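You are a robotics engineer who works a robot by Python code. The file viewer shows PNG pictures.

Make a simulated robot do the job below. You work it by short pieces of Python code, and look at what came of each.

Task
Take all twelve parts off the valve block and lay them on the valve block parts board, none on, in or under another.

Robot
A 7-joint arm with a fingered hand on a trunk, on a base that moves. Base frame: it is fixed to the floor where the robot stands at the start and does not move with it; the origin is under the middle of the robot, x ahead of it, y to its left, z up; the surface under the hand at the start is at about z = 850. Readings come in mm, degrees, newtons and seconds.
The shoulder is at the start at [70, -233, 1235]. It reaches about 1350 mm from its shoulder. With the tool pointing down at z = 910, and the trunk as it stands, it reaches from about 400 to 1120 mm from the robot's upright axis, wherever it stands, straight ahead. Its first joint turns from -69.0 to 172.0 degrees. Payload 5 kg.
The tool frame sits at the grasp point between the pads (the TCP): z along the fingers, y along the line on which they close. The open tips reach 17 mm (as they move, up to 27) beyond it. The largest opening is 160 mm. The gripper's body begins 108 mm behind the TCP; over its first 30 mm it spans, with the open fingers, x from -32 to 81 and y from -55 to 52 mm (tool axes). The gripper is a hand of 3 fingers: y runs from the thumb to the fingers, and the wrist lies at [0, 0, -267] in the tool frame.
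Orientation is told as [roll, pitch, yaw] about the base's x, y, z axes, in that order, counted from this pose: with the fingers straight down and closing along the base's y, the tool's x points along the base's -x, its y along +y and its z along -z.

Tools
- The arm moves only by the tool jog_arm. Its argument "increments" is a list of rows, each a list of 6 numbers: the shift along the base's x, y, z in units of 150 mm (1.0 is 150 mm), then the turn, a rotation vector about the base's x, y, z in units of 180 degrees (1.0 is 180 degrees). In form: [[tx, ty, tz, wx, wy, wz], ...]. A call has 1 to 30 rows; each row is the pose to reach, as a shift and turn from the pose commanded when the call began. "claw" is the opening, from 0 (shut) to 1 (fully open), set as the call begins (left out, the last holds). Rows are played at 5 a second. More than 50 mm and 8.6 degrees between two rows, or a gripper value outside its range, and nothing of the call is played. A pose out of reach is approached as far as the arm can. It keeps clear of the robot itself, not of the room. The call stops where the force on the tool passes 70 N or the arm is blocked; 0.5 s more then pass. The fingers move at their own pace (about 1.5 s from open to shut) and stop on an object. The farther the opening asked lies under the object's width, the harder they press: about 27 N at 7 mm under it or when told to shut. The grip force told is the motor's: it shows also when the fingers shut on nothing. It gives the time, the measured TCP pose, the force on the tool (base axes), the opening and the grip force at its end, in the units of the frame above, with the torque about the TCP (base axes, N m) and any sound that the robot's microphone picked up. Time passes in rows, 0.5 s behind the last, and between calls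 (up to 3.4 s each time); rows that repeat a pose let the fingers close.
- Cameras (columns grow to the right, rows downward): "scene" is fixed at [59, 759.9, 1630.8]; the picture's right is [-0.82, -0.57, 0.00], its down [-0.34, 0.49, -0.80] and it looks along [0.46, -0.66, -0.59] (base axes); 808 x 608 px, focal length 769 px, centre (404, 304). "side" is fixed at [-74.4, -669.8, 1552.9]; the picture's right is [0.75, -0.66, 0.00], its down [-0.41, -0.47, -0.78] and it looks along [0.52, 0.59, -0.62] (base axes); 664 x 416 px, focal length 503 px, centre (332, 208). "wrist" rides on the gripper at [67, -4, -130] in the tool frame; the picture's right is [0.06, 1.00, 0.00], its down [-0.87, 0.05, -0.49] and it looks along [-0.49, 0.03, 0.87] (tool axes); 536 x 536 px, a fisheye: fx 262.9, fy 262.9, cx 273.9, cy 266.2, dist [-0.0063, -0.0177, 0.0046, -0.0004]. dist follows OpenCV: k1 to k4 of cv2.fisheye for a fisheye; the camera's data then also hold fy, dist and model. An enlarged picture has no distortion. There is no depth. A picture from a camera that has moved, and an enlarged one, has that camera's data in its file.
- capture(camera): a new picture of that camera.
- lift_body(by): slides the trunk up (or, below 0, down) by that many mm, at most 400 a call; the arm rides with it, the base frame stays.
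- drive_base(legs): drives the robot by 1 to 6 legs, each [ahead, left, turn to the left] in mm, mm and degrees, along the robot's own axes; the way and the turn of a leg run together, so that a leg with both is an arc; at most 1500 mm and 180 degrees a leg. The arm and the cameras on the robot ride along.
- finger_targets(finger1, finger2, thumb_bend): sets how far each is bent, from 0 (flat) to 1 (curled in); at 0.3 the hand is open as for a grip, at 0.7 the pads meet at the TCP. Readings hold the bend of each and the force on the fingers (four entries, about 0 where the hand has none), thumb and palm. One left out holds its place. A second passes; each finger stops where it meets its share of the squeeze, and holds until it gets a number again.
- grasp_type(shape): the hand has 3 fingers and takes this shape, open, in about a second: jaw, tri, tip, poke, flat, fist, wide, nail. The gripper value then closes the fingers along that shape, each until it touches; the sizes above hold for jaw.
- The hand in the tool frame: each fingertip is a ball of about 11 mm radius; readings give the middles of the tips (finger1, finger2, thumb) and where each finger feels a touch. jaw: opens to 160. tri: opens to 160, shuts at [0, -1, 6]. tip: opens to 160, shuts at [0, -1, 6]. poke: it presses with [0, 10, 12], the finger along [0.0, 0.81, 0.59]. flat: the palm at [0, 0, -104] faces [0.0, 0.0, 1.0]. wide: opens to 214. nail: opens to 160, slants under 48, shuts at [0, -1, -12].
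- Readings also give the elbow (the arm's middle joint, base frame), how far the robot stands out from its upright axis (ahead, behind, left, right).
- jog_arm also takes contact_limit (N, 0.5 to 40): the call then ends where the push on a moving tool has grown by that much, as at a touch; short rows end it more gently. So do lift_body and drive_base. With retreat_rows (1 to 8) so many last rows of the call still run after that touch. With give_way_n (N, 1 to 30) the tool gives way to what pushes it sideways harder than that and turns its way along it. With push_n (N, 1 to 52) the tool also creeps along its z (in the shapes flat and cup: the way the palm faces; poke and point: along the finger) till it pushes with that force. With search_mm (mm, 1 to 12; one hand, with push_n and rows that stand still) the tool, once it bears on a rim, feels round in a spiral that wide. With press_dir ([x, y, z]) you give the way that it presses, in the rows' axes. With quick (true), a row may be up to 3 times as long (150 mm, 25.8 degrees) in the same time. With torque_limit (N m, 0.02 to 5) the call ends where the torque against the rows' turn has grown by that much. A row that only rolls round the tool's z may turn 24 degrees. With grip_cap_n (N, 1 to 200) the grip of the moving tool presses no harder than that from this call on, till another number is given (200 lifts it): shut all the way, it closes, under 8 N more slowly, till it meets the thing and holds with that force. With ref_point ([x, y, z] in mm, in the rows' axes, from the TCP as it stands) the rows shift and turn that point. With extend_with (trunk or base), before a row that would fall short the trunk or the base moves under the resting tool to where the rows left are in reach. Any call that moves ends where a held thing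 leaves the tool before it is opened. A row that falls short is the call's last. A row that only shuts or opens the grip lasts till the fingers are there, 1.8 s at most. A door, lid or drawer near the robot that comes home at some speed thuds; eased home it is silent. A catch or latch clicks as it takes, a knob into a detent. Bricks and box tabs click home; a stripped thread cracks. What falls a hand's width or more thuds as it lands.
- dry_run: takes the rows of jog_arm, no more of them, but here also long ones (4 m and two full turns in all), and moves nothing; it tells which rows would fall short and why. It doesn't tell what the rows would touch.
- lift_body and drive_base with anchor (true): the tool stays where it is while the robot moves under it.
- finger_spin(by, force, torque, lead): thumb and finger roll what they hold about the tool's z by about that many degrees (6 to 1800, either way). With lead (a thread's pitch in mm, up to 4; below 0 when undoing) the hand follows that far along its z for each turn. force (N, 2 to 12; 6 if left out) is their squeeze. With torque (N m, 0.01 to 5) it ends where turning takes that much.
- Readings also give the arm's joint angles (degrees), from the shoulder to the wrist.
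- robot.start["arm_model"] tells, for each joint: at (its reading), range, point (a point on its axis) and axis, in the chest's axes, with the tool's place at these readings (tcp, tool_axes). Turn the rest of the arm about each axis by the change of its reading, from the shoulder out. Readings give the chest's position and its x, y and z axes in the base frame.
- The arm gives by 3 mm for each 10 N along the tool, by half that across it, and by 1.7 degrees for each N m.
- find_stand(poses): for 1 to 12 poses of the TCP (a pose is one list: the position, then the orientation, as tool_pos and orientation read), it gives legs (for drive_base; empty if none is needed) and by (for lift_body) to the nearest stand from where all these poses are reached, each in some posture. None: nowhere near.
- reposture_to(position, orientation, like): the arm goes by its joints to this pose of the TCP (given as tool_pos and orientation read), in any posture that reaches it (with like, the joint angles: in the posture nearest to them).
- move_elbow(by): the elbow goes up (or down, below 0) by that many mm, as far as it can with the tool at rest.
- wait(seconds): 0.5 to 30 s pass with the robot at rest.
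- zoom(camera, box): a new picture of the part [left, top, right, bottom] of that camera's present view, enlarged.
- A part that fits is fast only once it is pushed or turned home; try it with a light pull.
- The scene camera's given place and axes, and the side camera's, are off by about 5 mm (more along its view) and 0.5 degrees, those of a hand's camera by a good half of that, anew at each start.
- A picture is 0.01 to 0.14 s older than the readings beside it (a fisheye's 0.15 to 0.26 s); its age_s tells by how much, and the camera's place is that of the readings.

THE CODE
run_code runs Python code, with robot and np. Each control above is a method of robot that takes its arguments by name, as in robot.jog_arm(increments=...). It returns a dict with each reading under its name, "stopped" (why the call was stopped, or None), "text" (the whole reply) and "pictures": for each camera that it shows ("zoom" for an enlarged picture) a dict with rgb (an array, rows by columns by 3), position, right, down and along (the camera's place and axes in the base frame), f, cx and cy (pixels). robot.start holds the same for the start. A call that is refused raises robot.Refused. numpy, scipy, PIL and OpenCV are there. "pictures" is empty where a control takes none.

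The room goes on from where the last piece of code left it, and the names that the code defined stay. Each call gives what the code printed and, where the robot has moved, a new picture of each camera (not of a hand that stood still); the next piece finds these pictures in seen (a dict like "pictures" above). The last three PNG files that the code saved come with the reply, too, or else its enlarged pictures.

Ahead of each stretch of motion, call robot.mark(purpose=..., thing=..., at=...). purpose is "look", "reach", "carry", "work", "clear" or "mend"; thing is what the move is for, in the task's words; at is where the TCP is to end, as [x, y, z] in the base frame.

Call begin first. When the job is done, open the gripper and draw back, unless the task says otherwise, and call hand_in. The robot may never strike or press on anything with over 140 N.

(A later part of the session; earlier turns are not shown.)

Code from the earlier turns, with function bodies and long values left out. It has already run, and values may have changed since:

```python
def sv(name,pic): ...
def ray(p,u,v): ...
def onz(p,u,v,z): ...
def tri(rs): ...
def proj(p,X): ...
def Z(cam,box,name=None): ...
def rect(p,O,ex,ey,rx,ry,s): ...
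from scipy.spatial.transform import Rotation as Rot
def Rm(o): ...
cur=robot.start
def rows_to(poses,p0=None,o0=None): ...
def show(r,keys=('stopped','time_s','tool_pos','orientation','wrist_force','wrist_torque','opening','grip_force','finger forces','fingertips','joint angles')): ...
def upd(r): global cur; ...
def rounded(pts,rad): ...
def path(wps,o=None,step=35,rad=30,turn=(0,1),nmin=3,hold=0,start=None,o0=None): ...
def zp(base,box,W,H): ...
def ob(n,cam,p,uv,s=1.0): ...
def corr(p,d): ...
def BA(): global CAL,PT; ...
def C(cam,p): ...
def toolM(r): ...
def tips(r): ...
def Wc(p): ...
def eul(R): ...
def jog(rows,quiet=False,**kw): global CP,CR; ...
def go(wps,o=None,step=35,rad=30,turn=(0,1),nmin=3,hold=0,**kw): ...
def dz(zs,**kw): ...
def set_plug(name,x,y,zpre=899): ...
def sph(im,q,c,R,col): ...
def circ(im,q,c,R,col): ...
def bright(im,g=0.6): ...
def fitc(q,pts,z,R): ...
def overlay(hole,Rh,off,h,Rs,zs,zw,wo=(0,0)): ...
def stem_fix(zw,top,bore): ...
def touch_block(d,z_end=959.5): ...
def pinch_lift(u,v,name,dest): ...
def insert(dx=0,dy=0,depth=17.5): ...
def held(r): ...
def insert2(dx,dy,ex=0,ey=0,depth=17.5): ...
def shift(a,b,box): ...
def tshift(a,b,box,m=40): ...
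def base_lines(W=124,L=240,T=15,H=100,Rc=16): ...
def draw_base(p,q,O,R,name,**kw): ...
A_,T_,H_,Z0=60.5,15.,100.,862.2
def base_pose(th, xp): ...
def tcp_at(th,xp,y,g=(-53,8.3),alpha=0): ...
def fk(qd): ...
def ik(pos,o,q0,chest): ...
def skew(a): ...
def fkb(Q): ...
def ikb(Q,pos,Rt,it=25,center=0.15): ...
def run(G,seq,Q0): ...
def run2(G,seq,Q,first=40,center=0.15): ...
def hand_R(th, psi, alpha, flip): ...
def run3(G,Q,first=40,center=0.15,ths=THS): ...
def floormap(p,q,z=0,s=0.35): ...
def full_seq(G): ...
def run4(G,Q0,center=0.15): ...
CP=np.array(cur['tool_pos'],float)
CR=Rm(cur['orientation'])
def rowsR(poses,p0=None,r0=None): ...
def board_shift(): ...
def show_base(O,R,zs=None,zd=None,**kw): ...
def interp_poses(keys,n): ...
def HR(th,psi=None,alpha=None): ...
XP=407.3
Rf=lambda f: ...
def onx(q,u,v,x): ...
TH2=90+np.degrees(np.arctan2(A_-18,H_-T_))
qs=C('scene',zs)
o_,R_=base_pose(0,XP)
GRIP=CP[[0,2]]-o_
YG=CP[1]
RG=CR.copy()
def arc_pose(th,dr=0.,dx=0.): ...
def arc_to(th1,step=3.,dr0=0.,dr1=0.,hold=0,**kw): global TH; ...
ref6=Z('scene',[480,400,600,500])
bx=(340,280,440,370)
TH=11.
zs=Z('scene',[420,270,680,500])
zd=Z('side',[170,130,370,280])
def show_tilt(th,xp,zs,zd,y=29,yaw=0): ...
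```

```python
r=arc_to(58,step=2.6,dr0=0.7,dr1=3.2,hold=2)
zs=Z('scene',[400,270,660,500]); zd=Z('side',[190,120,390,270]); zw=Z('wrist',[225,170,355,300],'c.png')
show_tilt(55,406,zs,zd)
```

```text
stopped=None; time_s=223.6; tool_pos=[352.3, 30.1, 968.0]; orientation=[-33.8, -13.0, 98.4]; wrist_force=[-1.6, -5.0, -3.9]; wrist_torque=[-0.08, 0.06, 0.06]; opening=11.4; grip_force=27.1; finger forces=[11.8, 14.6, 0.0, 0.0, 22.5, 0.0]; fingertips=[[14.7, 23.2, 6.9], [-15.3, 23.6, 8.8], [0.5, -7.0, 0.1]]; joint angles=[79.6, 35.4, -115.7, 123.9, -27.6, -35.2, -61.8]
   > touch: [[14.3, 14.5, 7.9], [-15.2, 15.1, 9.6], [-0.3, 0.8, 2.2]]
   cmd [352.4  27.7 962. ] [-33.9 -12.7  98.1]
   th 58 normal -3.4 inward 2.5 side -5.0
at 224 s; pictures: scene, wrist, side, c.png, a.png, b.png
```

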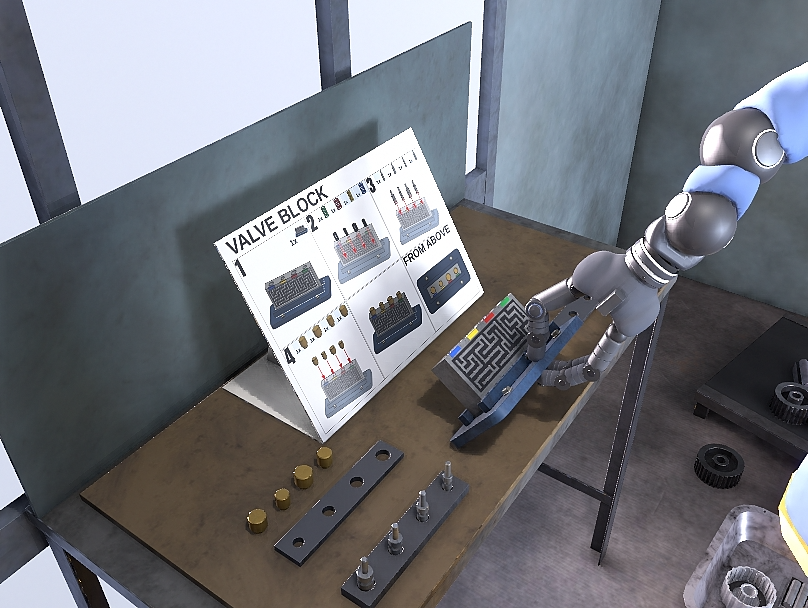

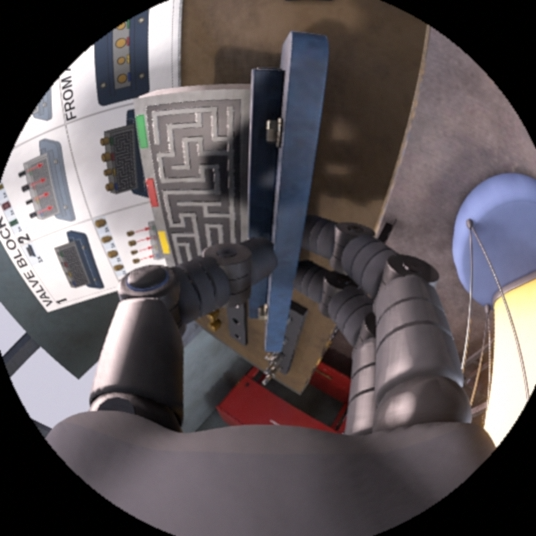

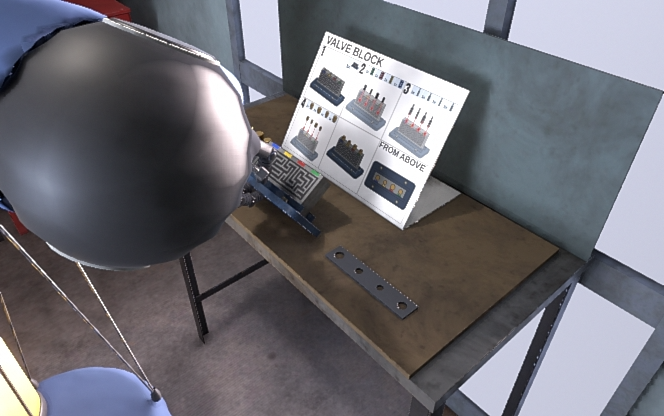

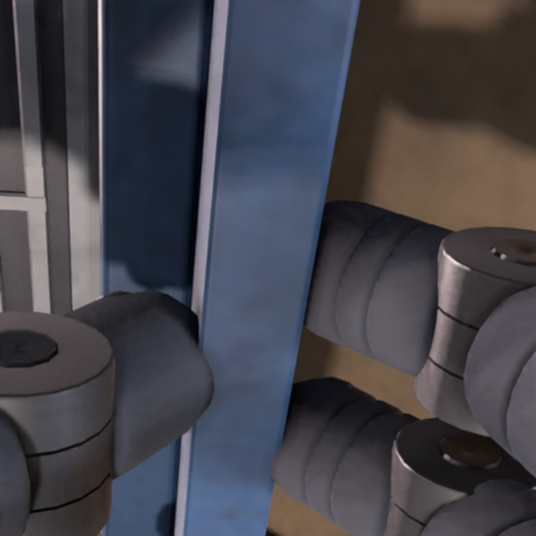

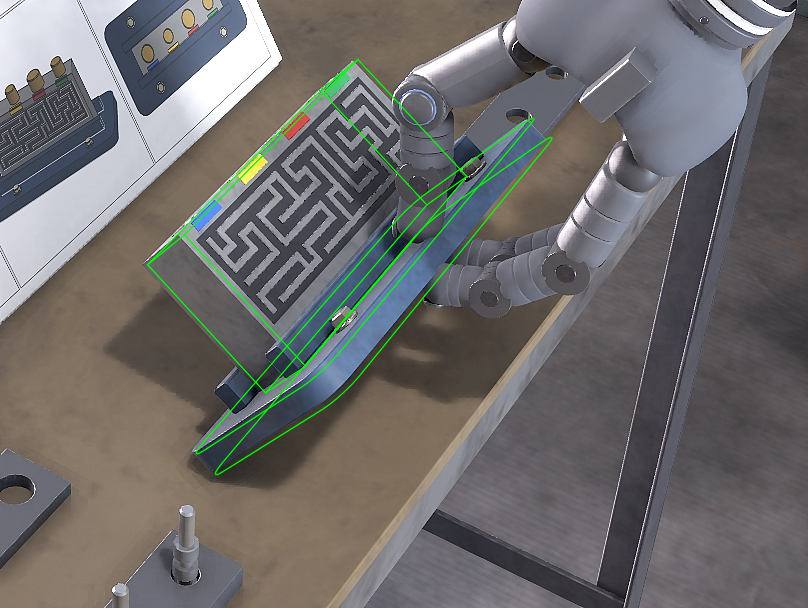

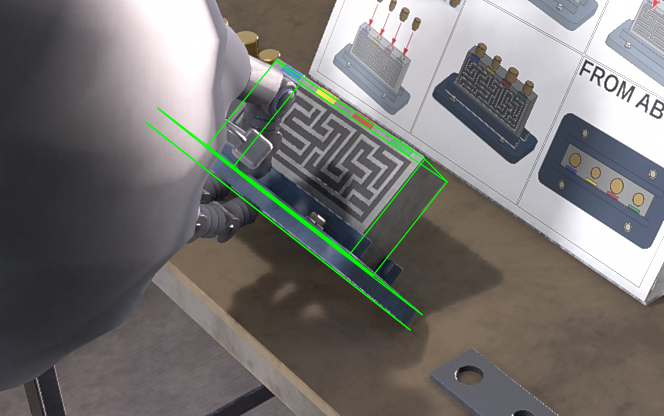

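```python
rows=rowsR([arc_pose(57,d) for d in (3.2,3.2,4,5,6,6,6)])
r=jog(rows,claw=16/160); TH=57.
print(tips(r))
zs=Z('scene',[400,270,660,500]); zw=Z('wrist',[225,170,355,300],'c.png'); show_tilt(55,406,zs,None)
Z('scene',[490,300,590,400],'b.png')
```

```text
stopped=None; time_s=225.3; tool_pos=[351.9, 30.6, 961.7]; orientation=[-35.0, -12.8, 98.8]; wrist_force=[-4.0, 0.5, -3.6]; wrist_torque=[0.01, 0.03, 0.0]; opening=15.3; grip_force=0.1; finger forces=[2.4, 2.5, 0.1, 0.0, 0.2, 0.0]; fingertips=[[14.7, 23.6, 7.0], [-14.5, 25.3, 7.4], [-0.1, -10.3, 1.4]]; joint angles=[78.3, 35.8, -115.8, 123.7, -25.3, -36.1, -64.4]
   > touch: [[15.0, 16.2, 6.3], [-15.3, 15.1, 8.0], -]
   cmd [352.1  27.7 958.7] [-34.9 -12.5  98.3]
[[338.3  18.3 939.7]
 [332.8  46.6 944.9]
 [361.2  31.1 966.4]]
at 225 s; pictures: scene, wrist, side, c.png, a.png, b.png
```

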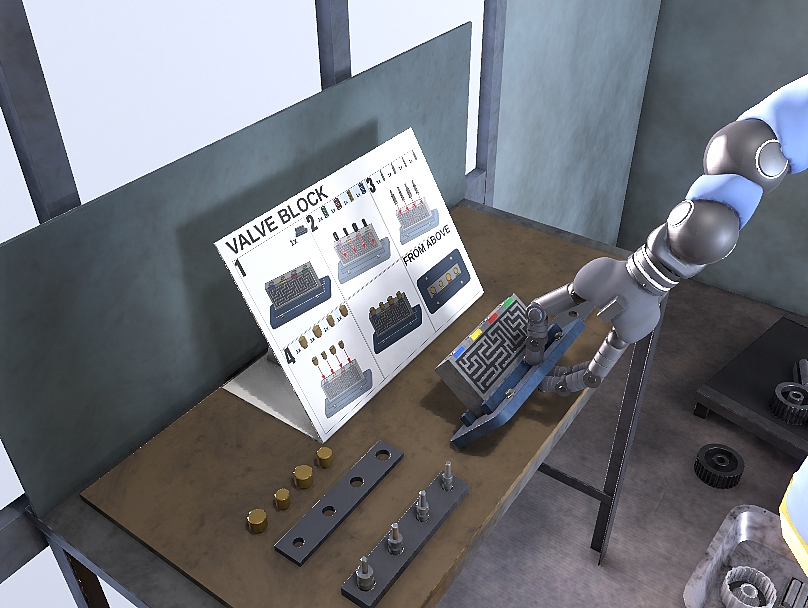

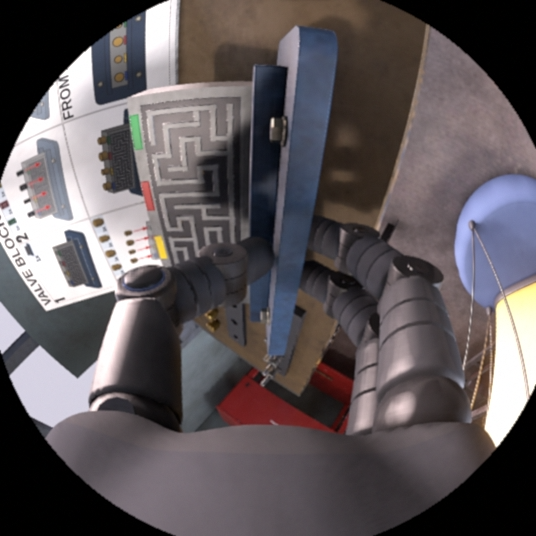

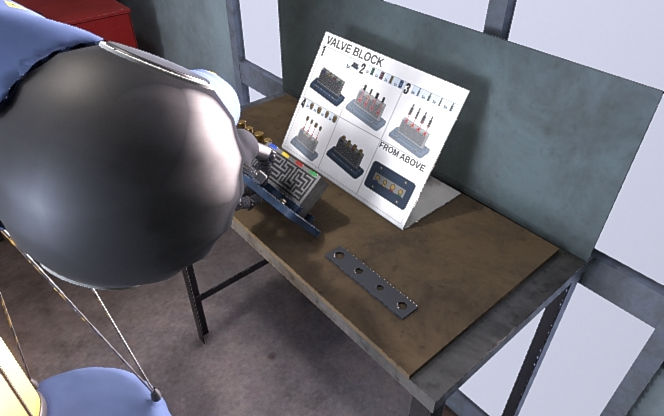

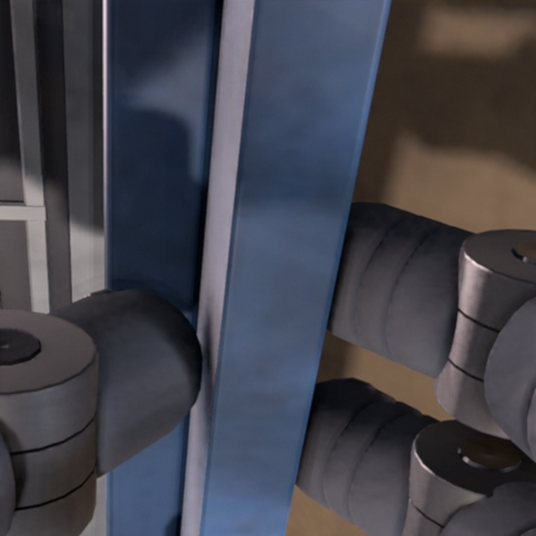

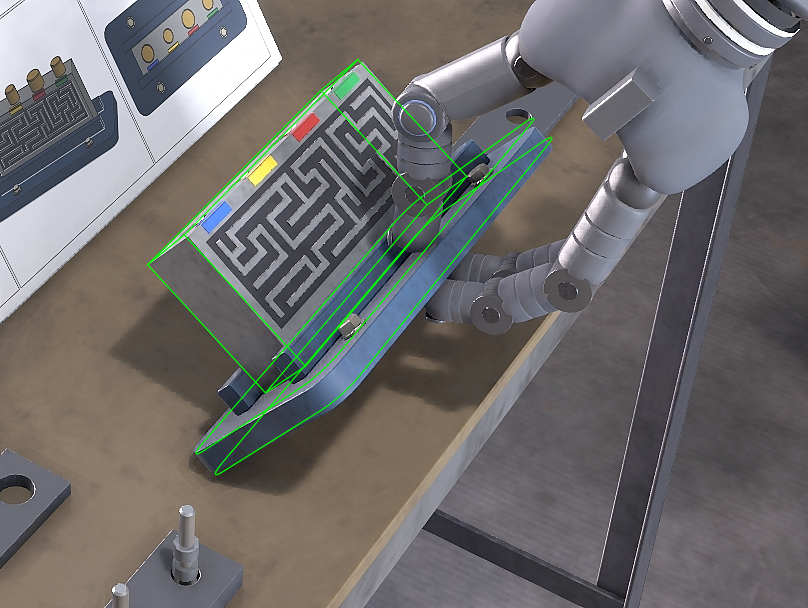

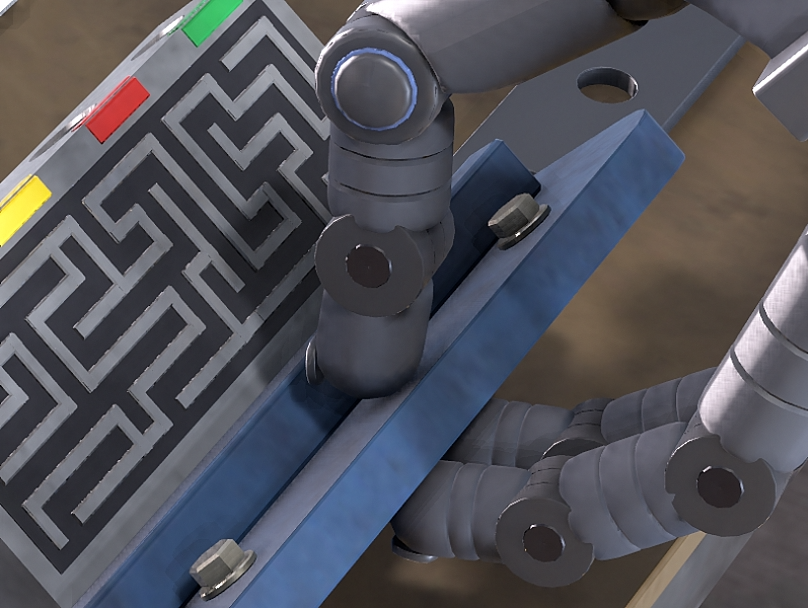

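```python
print('TH',TH,'XP',XP,'GRIP',GRIP,'YG',YG,'TH2',TH2,'CP',CP)
print({k:v for k,v in cur.items() if k not in('pictures','text')})
Z('scene',[400,270,660,500],'a.png')
Z('wrist',[120,100,420,400],'b.png')
```

```text
TH 57.0 XP 407.3 GRIP [-57.    6.3] YG 27.666348174087044 TH2 116.02959219151346 CP [352.1  27.7 958.7]
{'stopped': None, 'time_s': 225.3, 'tool_pos': [351.9, 30.6, 961.7], 'orientation': [-35.0, -12.8, 98.8], 'wrist_force': [-4.0, 0.5, -3.6], 'mean force': [-4.89, -0.05, -2.63], 'wrist_torque': [0.01, 0.03, 0.0], 'opening': 15.3, 'grip_force': 0.1, 'shape': 'jaw', 'bend': [0.63, 0.62, 0.69], 'finger forces': [2.4, 2.5, 0.1, 0.0, 0.2, 0.0], 'fingertips': [[14.7, 23.6, 7.0], [-14.5, 25.3, 7.4], [-0.1, -10.3, 1.4]], 'touch': [[15.0, 16.2, 6.3], [-15.3, 15.1, 8.0], None], 'joint angles': [78.3, 35.8, -115.8, 123.7, -25.3, -36.1, -64.4], 'elbow': [-14.1, -436.9, 1406.5], "joints allow a turn about the tool's z of": [250.0, -120.0], 'trunk travel left (down, up)': [-911.0, 29.0], 'robot x, y, heading': [-179.2, 299.9, -32.2], 'stands out': [640.0, 280.0, 280.0, 633.0], 'chest position': [-178.5, 292.6, 1519.0], 'chest axes': [[0.8458, -0.5335, -0.0041], [0.5335, 0.8458, 0.0036], [0.0015, -0.0052, 1.0]]}
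at 225 s; pictures: a.png, b.png
```

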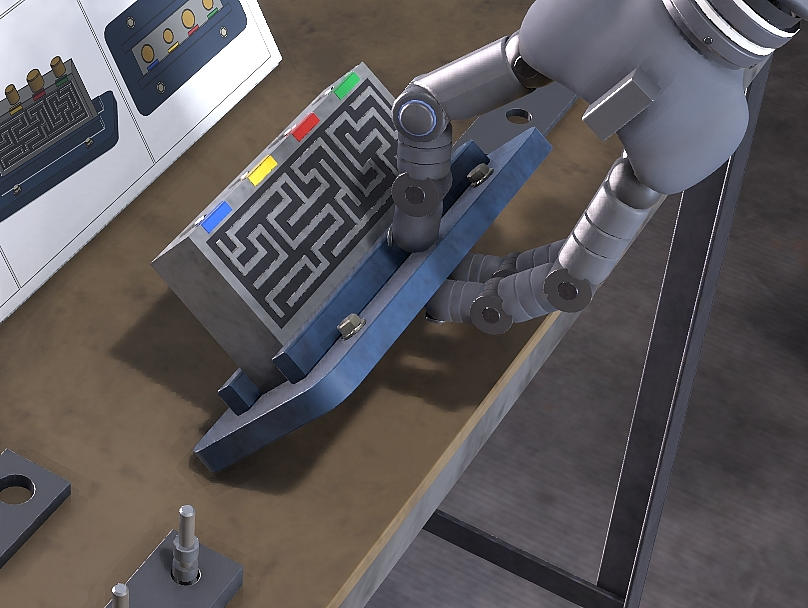

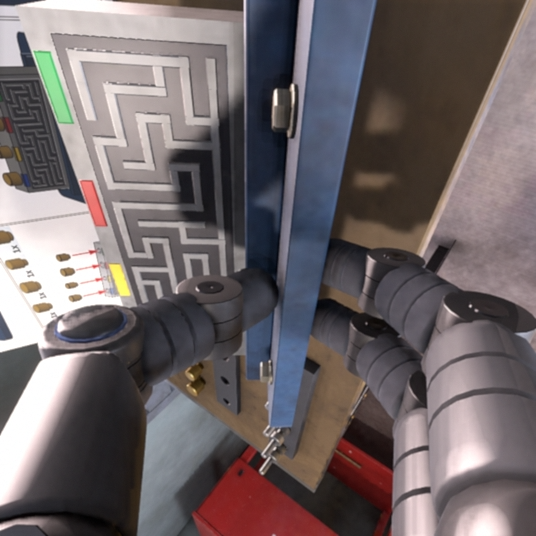

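```python
robot.mark(purpose='work',thing='valve block (tip it to pour out the springs)',at=[float(x) for x in arc_pose(116,7.5)[0]])
r=arc_to(58.5,dr0=6,dr1=7.5,hold=0,claw=16/160)
r=jog([[0]*6]*4,claw=0); tips(r)
r=arc_to(75,step=2.5,dr0=7.5,dr1=7.5,hold=2); tips(r)
print(r['finger forces'],r['touch'])
Z('scene',[400,250,680,500],'a.png')
Z('wrist',[120,100,420,400],'b.png')
```

```text
stopped=None; time_s=226.4; tool_pos=[355.9, 30.7, 962.0]; orientation=[-33.5, -13.2, 98.1]; wrist_force=[-3.4, -0.3, -1.0]; wrist_torque=[-0.02, 0.07, 0.03]; opening=15.8; grip_force=0.0; finger forces=[1.6, 2.7, 0.0, 0.0, 0.6, 0.0]; fingertips=[[14.7, 23.6, 7.0], [-15.0, 23.5, 8.0], [-0.2, -10.5, 0.9]]; joint angles=[79.0, 34.9, -115.4, 123.1, -27.7, -34.9, -61.6]
   > touch: [[14.9, 15.1, 6.1], [-14.6, 14.5, 7.8], [-0.8, 0.9, 2.0]]
   cmd [355.5  27.7 958.8] [-33.4 -12.7  98. ]
   th 58.5 normal -3.4 inward -0.9 side -0.3
stopped=None; time_s=227.5; tool_pos=[355.7, 32.6, 961.9]; orientation=[-33.4, -13.0, 98.2]; wrist_force=[-2.6, 2.3, -0.7]; wrist_torque=[-0.03, 0.05, 0.01]; opening=13.6; grip_force=27.0; finger forces=[10.9, 13.1, 0.1, 0.0, 21.1, 0.0]; fingertips=[[15.7, 19.5, 5.8], [-15.0, 20.2, 7.4], [-0.5, -10.1, 1.6]]; joint angles=[79.0, 34.8, -115.4, 122.9, -27.8, -34.9, -61.5]
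   > touch: [[15.1, 12.0, 6.0], [-15.2, 12.2, 6.9], [0.1, -2.2, 2.8]]
   cmd [355.5  27.7 958.8] [-33.4 -12.7  98. ]
stopped=None; time_s=229.5; tool_pos=[388.8, 31.0, 972.8]; orientation=[-16.8, -14.7, 93.9]; wrist_force=[7.7, 3.6, 0.6]; wrist_torque=[0.07, 0.03, 0.01]; opening=12.3; grip_force=27.2; finger forces=[8.7, 10.7, 0.1, 0.1, 27.1, 0.0]; fingertips=[[15.0, 19.2, 6.2], [-15.4, 18.3, 7.2], [0.0, -11.2, 3.1]]; joint angles=[86.2, 26.2, -113.3, 114.4, -45.7, -16.3, -43.7]
   > touch: [[14.9, 10.5, 6.1], [-14.8, 9.3, 6.5], [-0.6, -3.7, 2.8]]
   cmd [385.1  27.7 969.6] [-16.5 -14.5  94. ]
   th 75 normal 7.6 inward 1.4 side 3.6
[8.7, 10.7, 0.1, 0.1, 27.1, 0.0] [[14.9, 10.5, 6.1], [-14.8, 9.3, 6.5], [-0.6, -3.7, 2.8]]
at 230 s; pictures: scene, wrist, side, a.png, b.png
```

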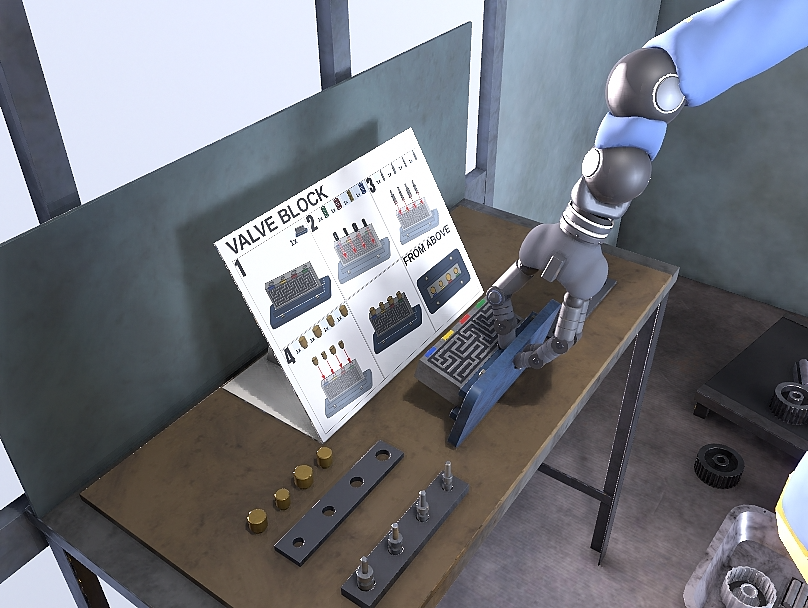

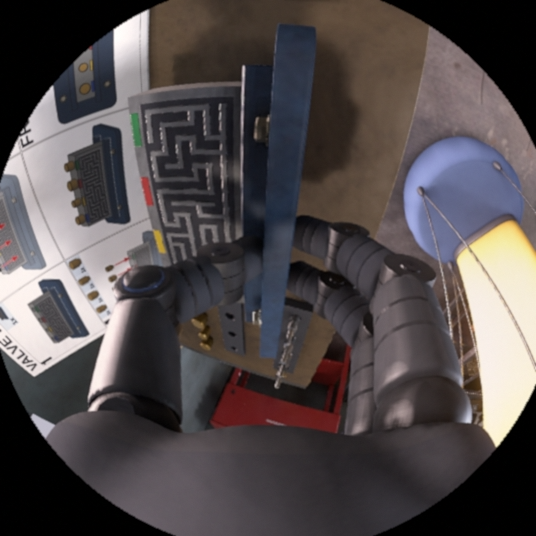

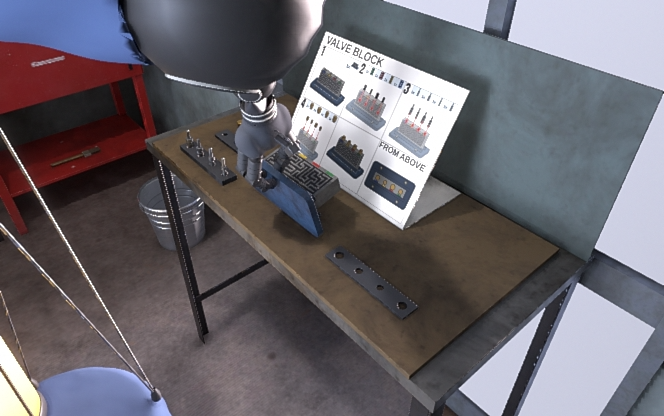

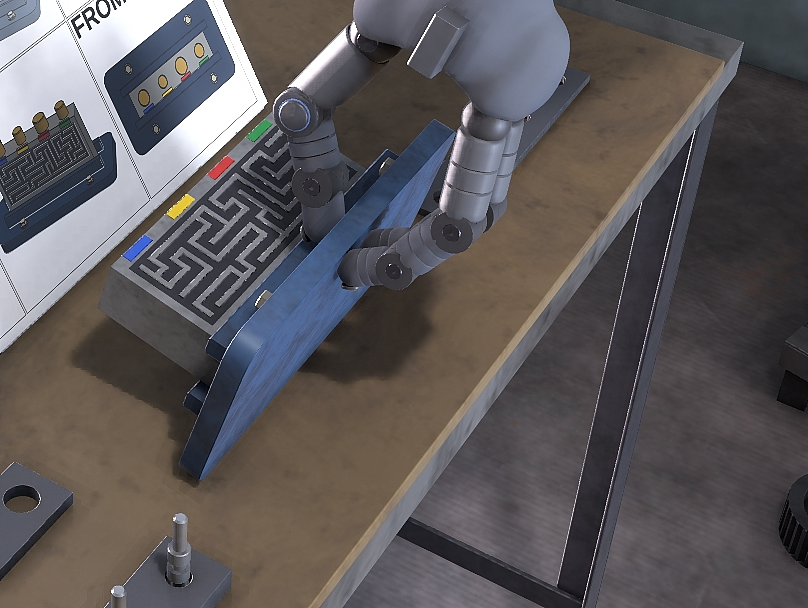

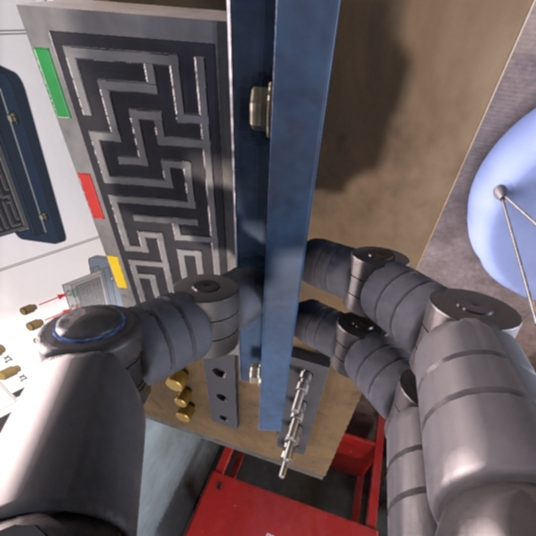

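```python
zs=Z('scene',[400,280,620,470]); zd=Z('side',[220,130,380,250])
show_tilt(78,406,zs,zd)
```

```text
at 230 s; pictures: a.png, b.png
```

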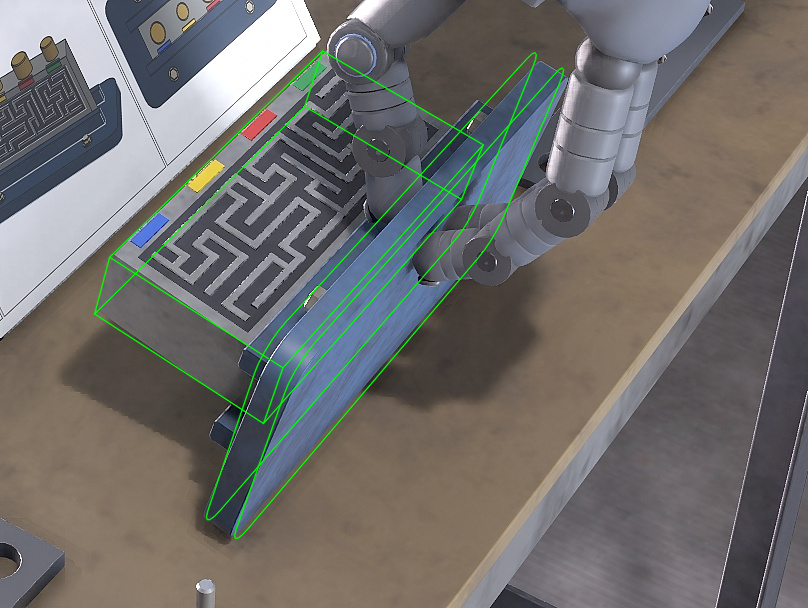

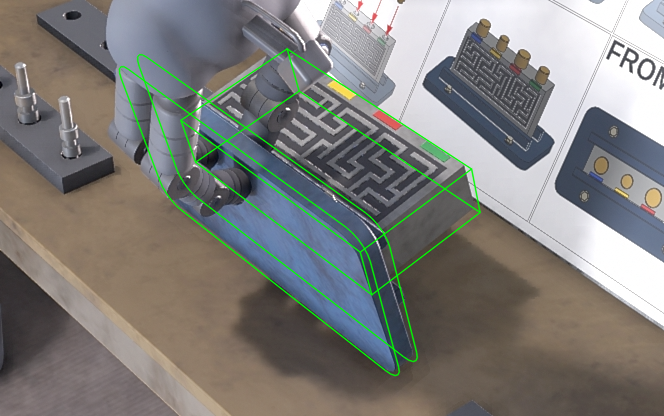

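```python
r=arc_to(93,step=2.5,dr0=7.5,dr1=8,hold=2); tips(r)
print(r['finger forces'],r['touch'])
zs=Z('scene',[400,280,620,470]); zd=Z('side',[220,130,380,250])
show_tilt(98,406,zs,zd)
Z('wrist',[170,150,390,370],'c.png')
```

```text
stopped=None; time_s=231.7; tool_pos=[424.3, 31.1, 974.2]; orientation=[1.8, -15.1, 89.2]; wrist_force=[11.2, 4.5, -1.7]; wrist_torque=[0.02, -0.03, 0.0]; opening=12.4; grip_force=27.1; finger forces=[7.8, 9.1, 0.1, 0.0, 27.6, 0.0]; fingertips=[[14.8, 17.9, 5.2], [-14.6, 17.3, 5.9], [-0.3, -12.2, 3.0]]; joint angles=[88.3, 17.0, -111.8, 99.2, -57.7, 5.7, -40.1]
   > touch: [[15.3, 9.4, 6.1], [-14.8, 9.2, 6.4], [0.2, -5.0, 2.8]]
   cmd [419.3  27.7 971.4] [  2.1 -15.   89.2]
   th 93 normal 11.3 inward 1.1 side 4.5
[7.8, 9.1, 0.1, 0.0, 27.6, 0.0] [[15.3, 9.4, 6.1], [-14.8, 9.2, 6.4], [0.2, -5.0, 2.8]]
at 232 s; pictures: scene, wrist, side, a.png, b.png, c.png
```

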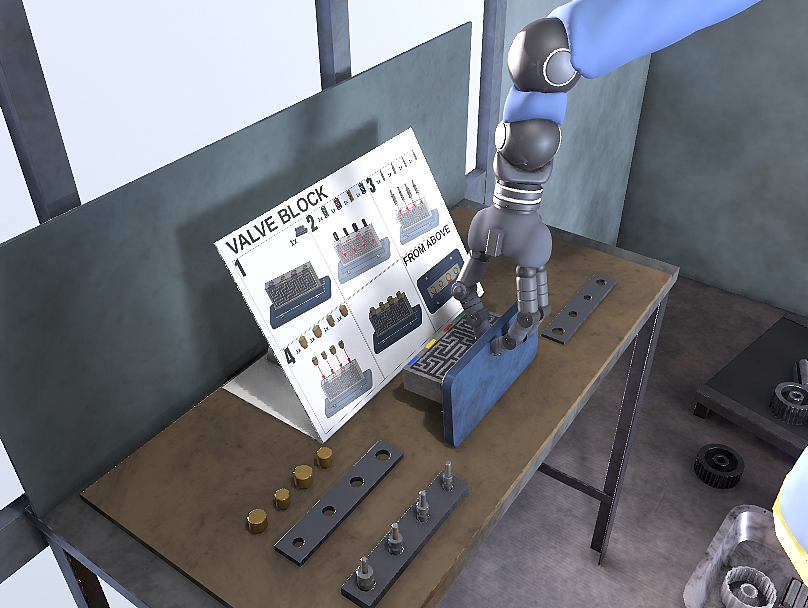

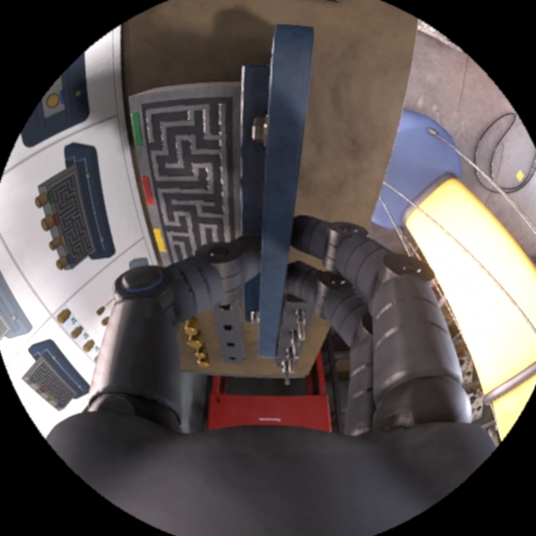

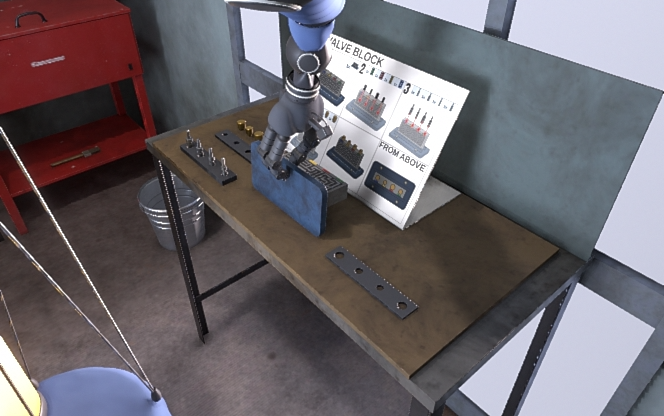

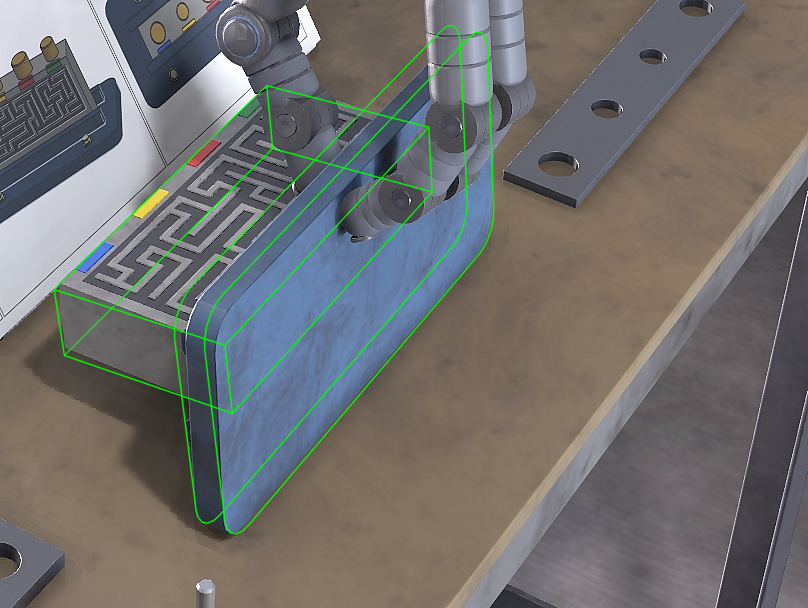

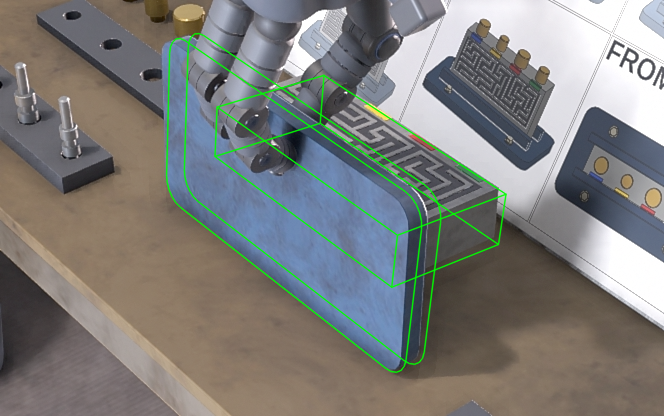

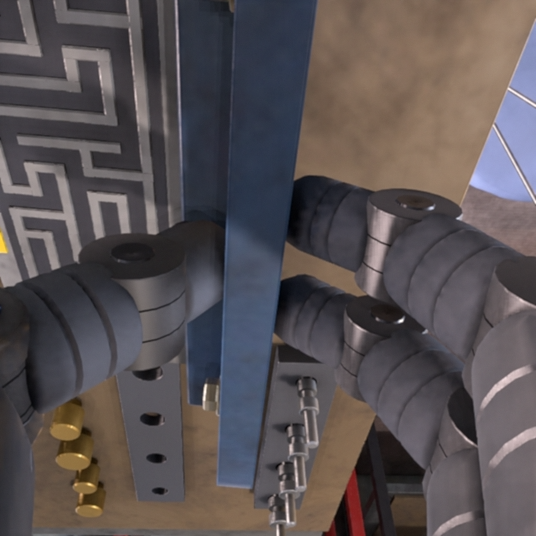

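```python
r=arc_to(114.5,step=1.6,dr0=8,dr1=8.5,hold=3); tips(r)
print(r['finger forces'],r['touch']); print(r['text'][-600:])
zs=Z('scene',[370,280,620,470]); zd=Z('side',[240,130,420,260])
show_tilt(116,406,zs,zd)
Z('wrist',[60,60,360,360],'c.png')
```

```text
stopped=None; time_s=235.2; tool_pos=[458.1, 30.0, 964.1]; orientation=[24.4, -14.0, 83.7]; wrist_force=[-6.0, 0.9, -3.5]; wrist_torque=[0.01, 0.06, 0.04]; opening=12.9; grip_force=26.8; finger forces=[11.7, 13.0, 0.1, 0.0, 21.2, 0.0]; fingertips=[[15.3, 18.0, 4.7], [-15.4, 18.0, 5.2], [-0.3, -12.2, 3.0]]; joint angles=[87.7, 2.2, -116.4, 72.8, -72.4, 31.7, -49.4]
   > touch: [[15.4, 10.1, 6.2], [-15.5, 10.3, 7.6], [0.1, -4.2, 3.5]]
   cmd [459.3  27.7 964.1] [ 24.3 -13.6  83.7]
   th 114.5 normal -4.0 inward 5.7 side 0.9
[11.7, 13.0, 0.1, 0.0, 21.2, 0.0] [[15.4, 10.1, 6.2], [-15.5, 10.3, 7.6], [0.1, -4.2, 3.5]]
68]
finger forces: [11.7, 13.0, 0.1, 0.0, 21.2, 0.0]
fingertips: [[15.3, 18.0, 4.7], [-15.4, 18.0, 5.2], [-0.3, -12.2, 3.0]]
touch: [[15.4, 10.1, 6.2], [-15.5, 10.3, 7.6], [0.1, -4.2, 3.5]]
joint angles: [87.7, 2.2, -116.4, 72.8, -72.4, 31.7, -49.4]
elbow: [232.7, -223.7, 1481.0]
joints allow a turn about the tool's z of: [220.0, -140.0]
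trunk travel left (down, up): [-911.0, 29.0]
robot x, y, heading: [-179.3, 299.8, -32.2]
stands out: [872.0, 280.0, 280.0, 320.0]
chest position: [-175.7, 294.5, 1517.7]
chest axes: [[0.8457, -0.5336, -0.0051], [0.5336, 0.8458, 0.0016], [0.0034, -0.0041, 1.0]]
at 235 s; pictures: scene, wrist, side, a.png, b.png, c.png
```

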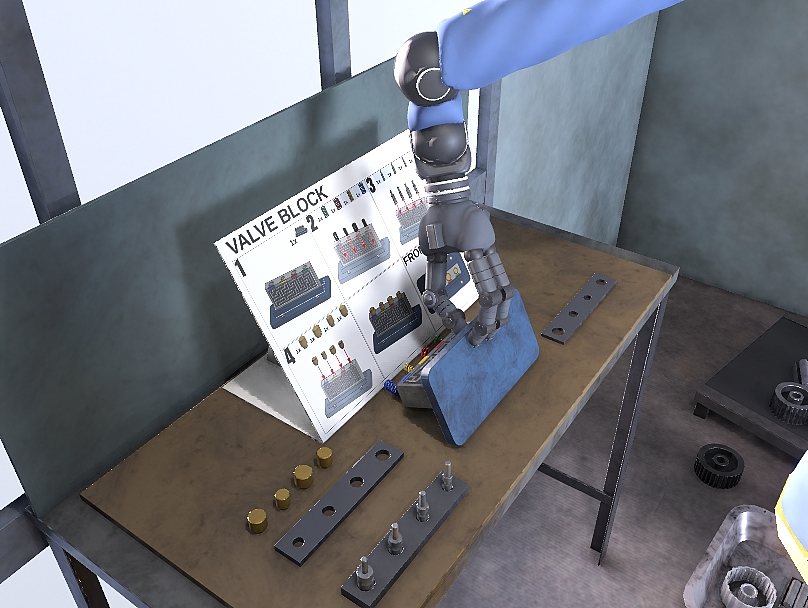

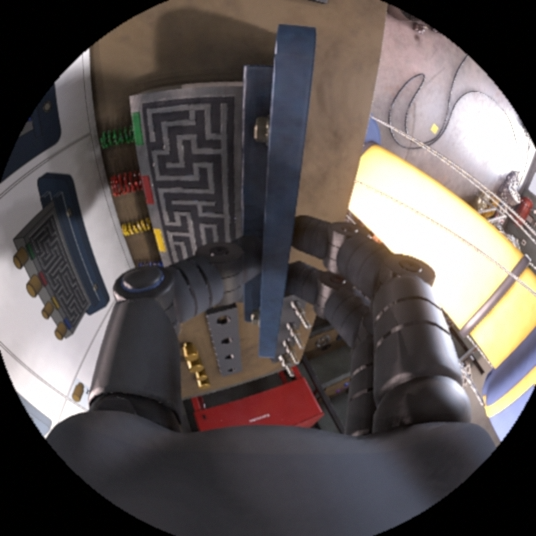

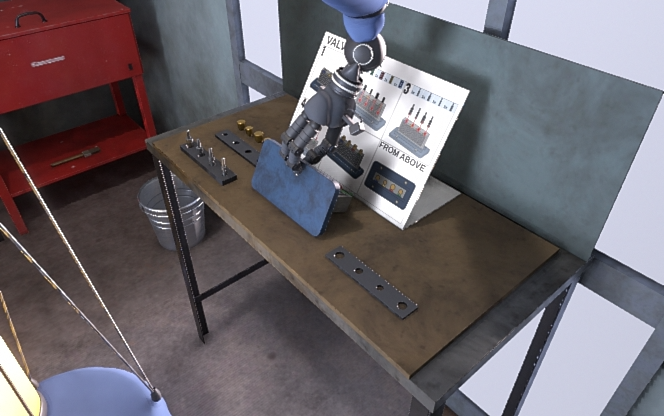

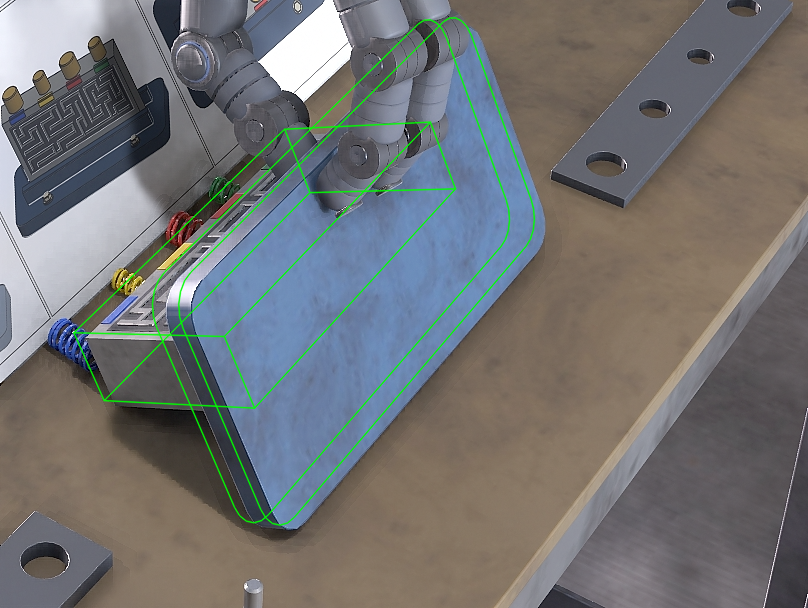

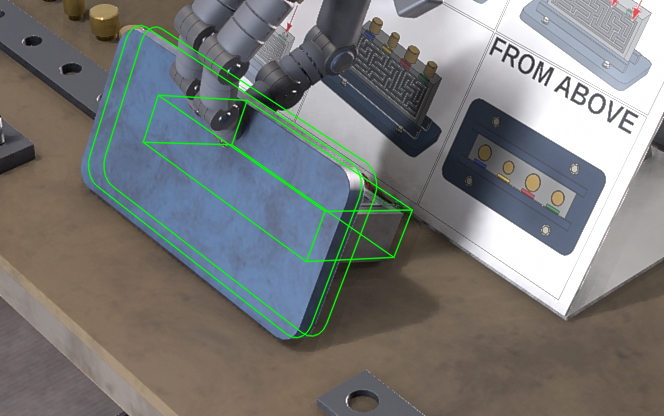

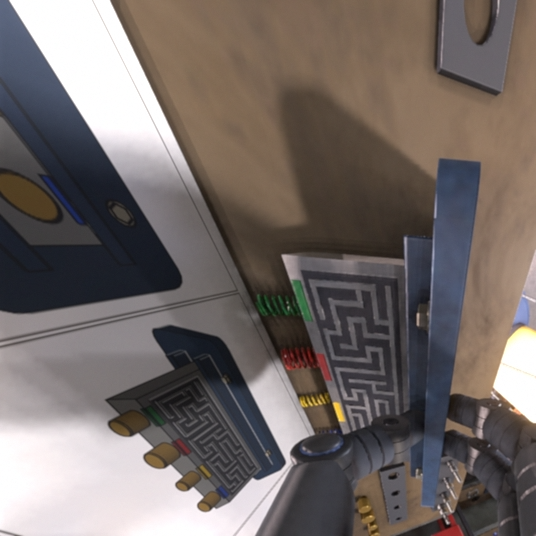

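```python
zs=Z('scene',[375,320,475,410],'a.png')
zw=Z('wrist',[85,105,185,205],'b.png')
zw2=Z('wrist',[95,185,195,285],'c.png')
```

```text
at 235 s; pictures: a.png, b.png, c.png
```

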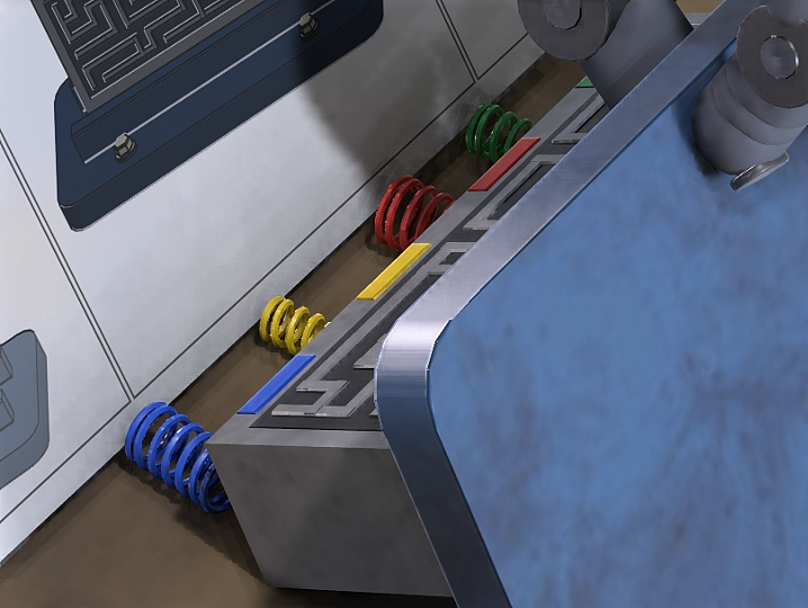

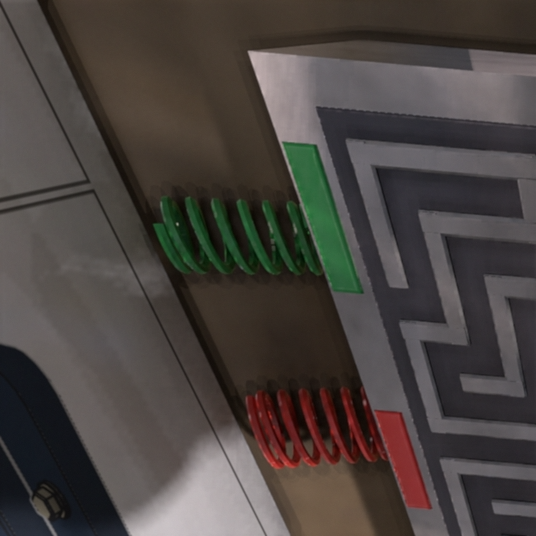

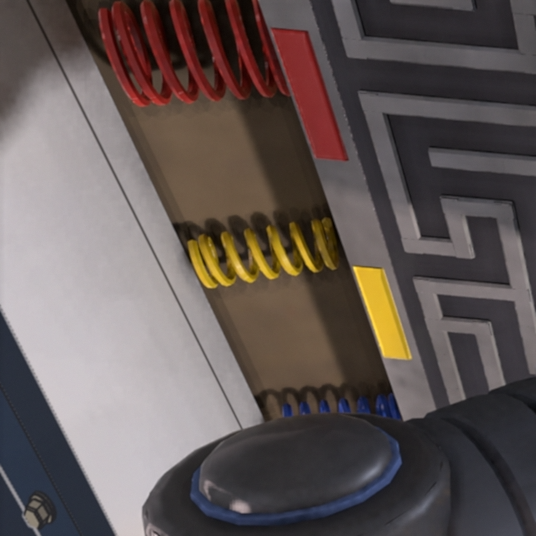

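```python
cs=C('scene',zs); cw=Wc(zw); cw2=Wc(zw2)
zb=Z0+3.6
print('scene blue front',onz(cs,148,432,zb+7),'rear',onz(cs,216,488,zb+7))
print('scene yellow front',onz(cs,274,319,zb+5))
print('scene red front',onz(cs,397,208,zb+8))
print('scene green front',onz(cs,480,128,zb+6))
print('sheet foot',onz(cs,0,570,zb),onz(cs,300,285,zb),onz(cs,545,55,zb))
print('wrist green front',onz(cw,172,238,Z0+6),'rear',onz(cw,315,238,Z0+6))
print('wrist red front',onz(cw,262,430,Z0+8),'rear',onz(cw,380,425,Z0+8))
print('wrist yellow front',onz(cw2,200,263,Z0+5),'rear',onz(cw2,330,243,Z0+5))
print('wrist sheet foot',onz(cw,45,0,Z0),onz(cw,315,535,Z0))
```

```text
scene blue front [553.3  98.6 872.8] rear [531.2 104.7 872.8]
scene yellow front [553.1  51.3 870.8]
scene red front [549.7   7.3 873.8]
scene green front [551.  -29.3 871.8]
sheet foot [558.6 144.6 865.8] [558.1  33.9 865.8] [557.1 -67.3 865.8]
wrist green front [553.9 -32.4 868.2] rear [529.6 -31.6 868.2]
wrist red front [553.5   5.  870.2] rear [529.6   6.7 870.2]
wrist yellow front [557.2  49.1 867.2] rear [533.1  49.4 867.2]
wrist sheet foot [557.4 -65.4 862.2] [554.6  36.9 862.2]
at 235 s; pictures: none, as the robot has not moved
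```

```python
def ony(p,u,v,y):
    o,d=ray(p,u,v); return o+d*(y-o[1])/d[1]
for nm,(u,v) in dict(up=(205,443),low=(265,587)).items():
    print(nm,ony(cs,u,v,117)-[0,0,3.6])
print('low on board',onz(cs,265,587,Z0+3.6))
o,R=base_pose(116,406); print('model',o+R@[-18,100],o+R@[18,100])
zs2=Z('scene',[395,345,495,455]); zd2=Z('side',[285,170,365,245])
show_tilt(116,403,zs2,zd2)
```

```text
up [524.9 117.  894.7]
low [510.1 117.  861.7]
low on board [509.7 117.4 865.8]
model [531.5 894.6] [515.7 862.2]
at 235 s; pictures: a.png, b.png
```

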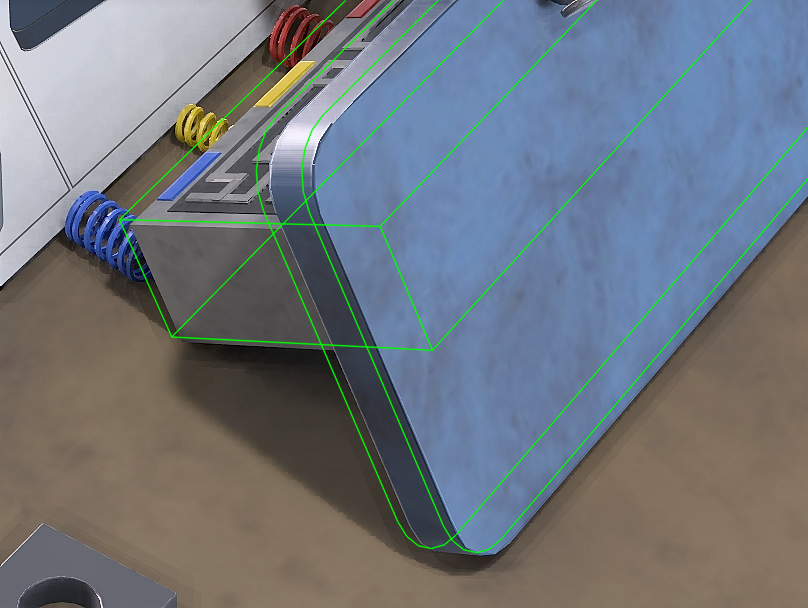

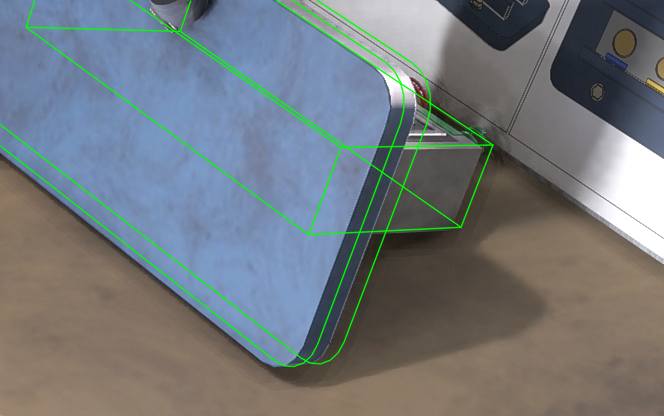

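```python
try: print(board_shift())
except Exception as e: print('err',e)
XP=401.3
BETA=0.
def arc2_pose(th,dr,beta):
    p,_=arc_pose(th,dr); return p,Rot.from_euler('y',th-beta,degrees=True).as_matrix()@RG
def arc2_rows(th1,dr1,b1,n,ease=0.4):
    t=np.arange(1,n+1)/n; u=(1-ease)*t+ease*(3*t**2-2*t**3)
    off=CP-arc2_pose(TH,DR,BETA)[0]
    P=[]
    for k in u:
        kk=min(1,k*1.6)
        p,R=arc2_pose(TH+(th1-TH)*k,DR+(dr1-DR)*kk,BETA+(b1-BETA)*kk); P.append((p+off*(1-kk),R))
    return rowsR(P)
def arc2_to(th1,dr1,b1,n,hold=2,**kw):
    global TH,DR,BETA
    rows=arc2_rows(th1,dr1,b1,n); rows+=[rows[-1]]*hold
    r=jog(rows,**kw)
    if r['stopped'] is None: TH,DR,BETA=th1,dr1,b1
    F=np.array(r.get('mean force',r['wrist_force'])); a=np.radians(TH)
    print('   th',TH,'F',F,'normal',round(F[0]*np.sin(a)+F[2]*np.cos(a),1),'inward',round(F[0]*np.cos(a)-F[2]*np.sin(a),1))
    return r
TH=116.;DR=8.;BETA=1.5
print(CP,arc2_pose(TH,DR,BETA)[0])
rows=arc2_rows(105,5.5,11,8)
print(np.round(np.array(rows)*[150,150,150,180,180,180],1))
print(robot.dry_run(increments=rows)['text'][:300])
```

```text
{'rackA': (2.81, 1.74, 0.85), 'sheet': (2.51, 0.92, 0.91)}
[459.3  27.7 964.1] [456.2  27.7 963.5]
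[[ -2.1   0.    1.    0.   -2.4   0. ]
 [ -4.9   0.    2.2   0.   -5.6   0. ]
 [ -8.2   0.    3.5   0.   -9.2   0. ]
 [-11.7   0.    4.9   0.  -13.1   0. ]
 [-15.2   0.    6.1   0.  -16.6   0. ]
 [-18.1   0.    6.8   0.  -18.2   0. ]
 [-20.6   0.    7.4   0.  -19.5   0. ]
 [-22.6   0.    7.8   0.  -20.5   0. ]]
every row is in reach
fingertips at the last pose, as now bent (base frame): [[420.0, 17.0, 964.0], [420.0, 46.0, 971.0], [451.0, 30.0, 969.0]]
at 235 s; pictures: scene, wrist, side
```

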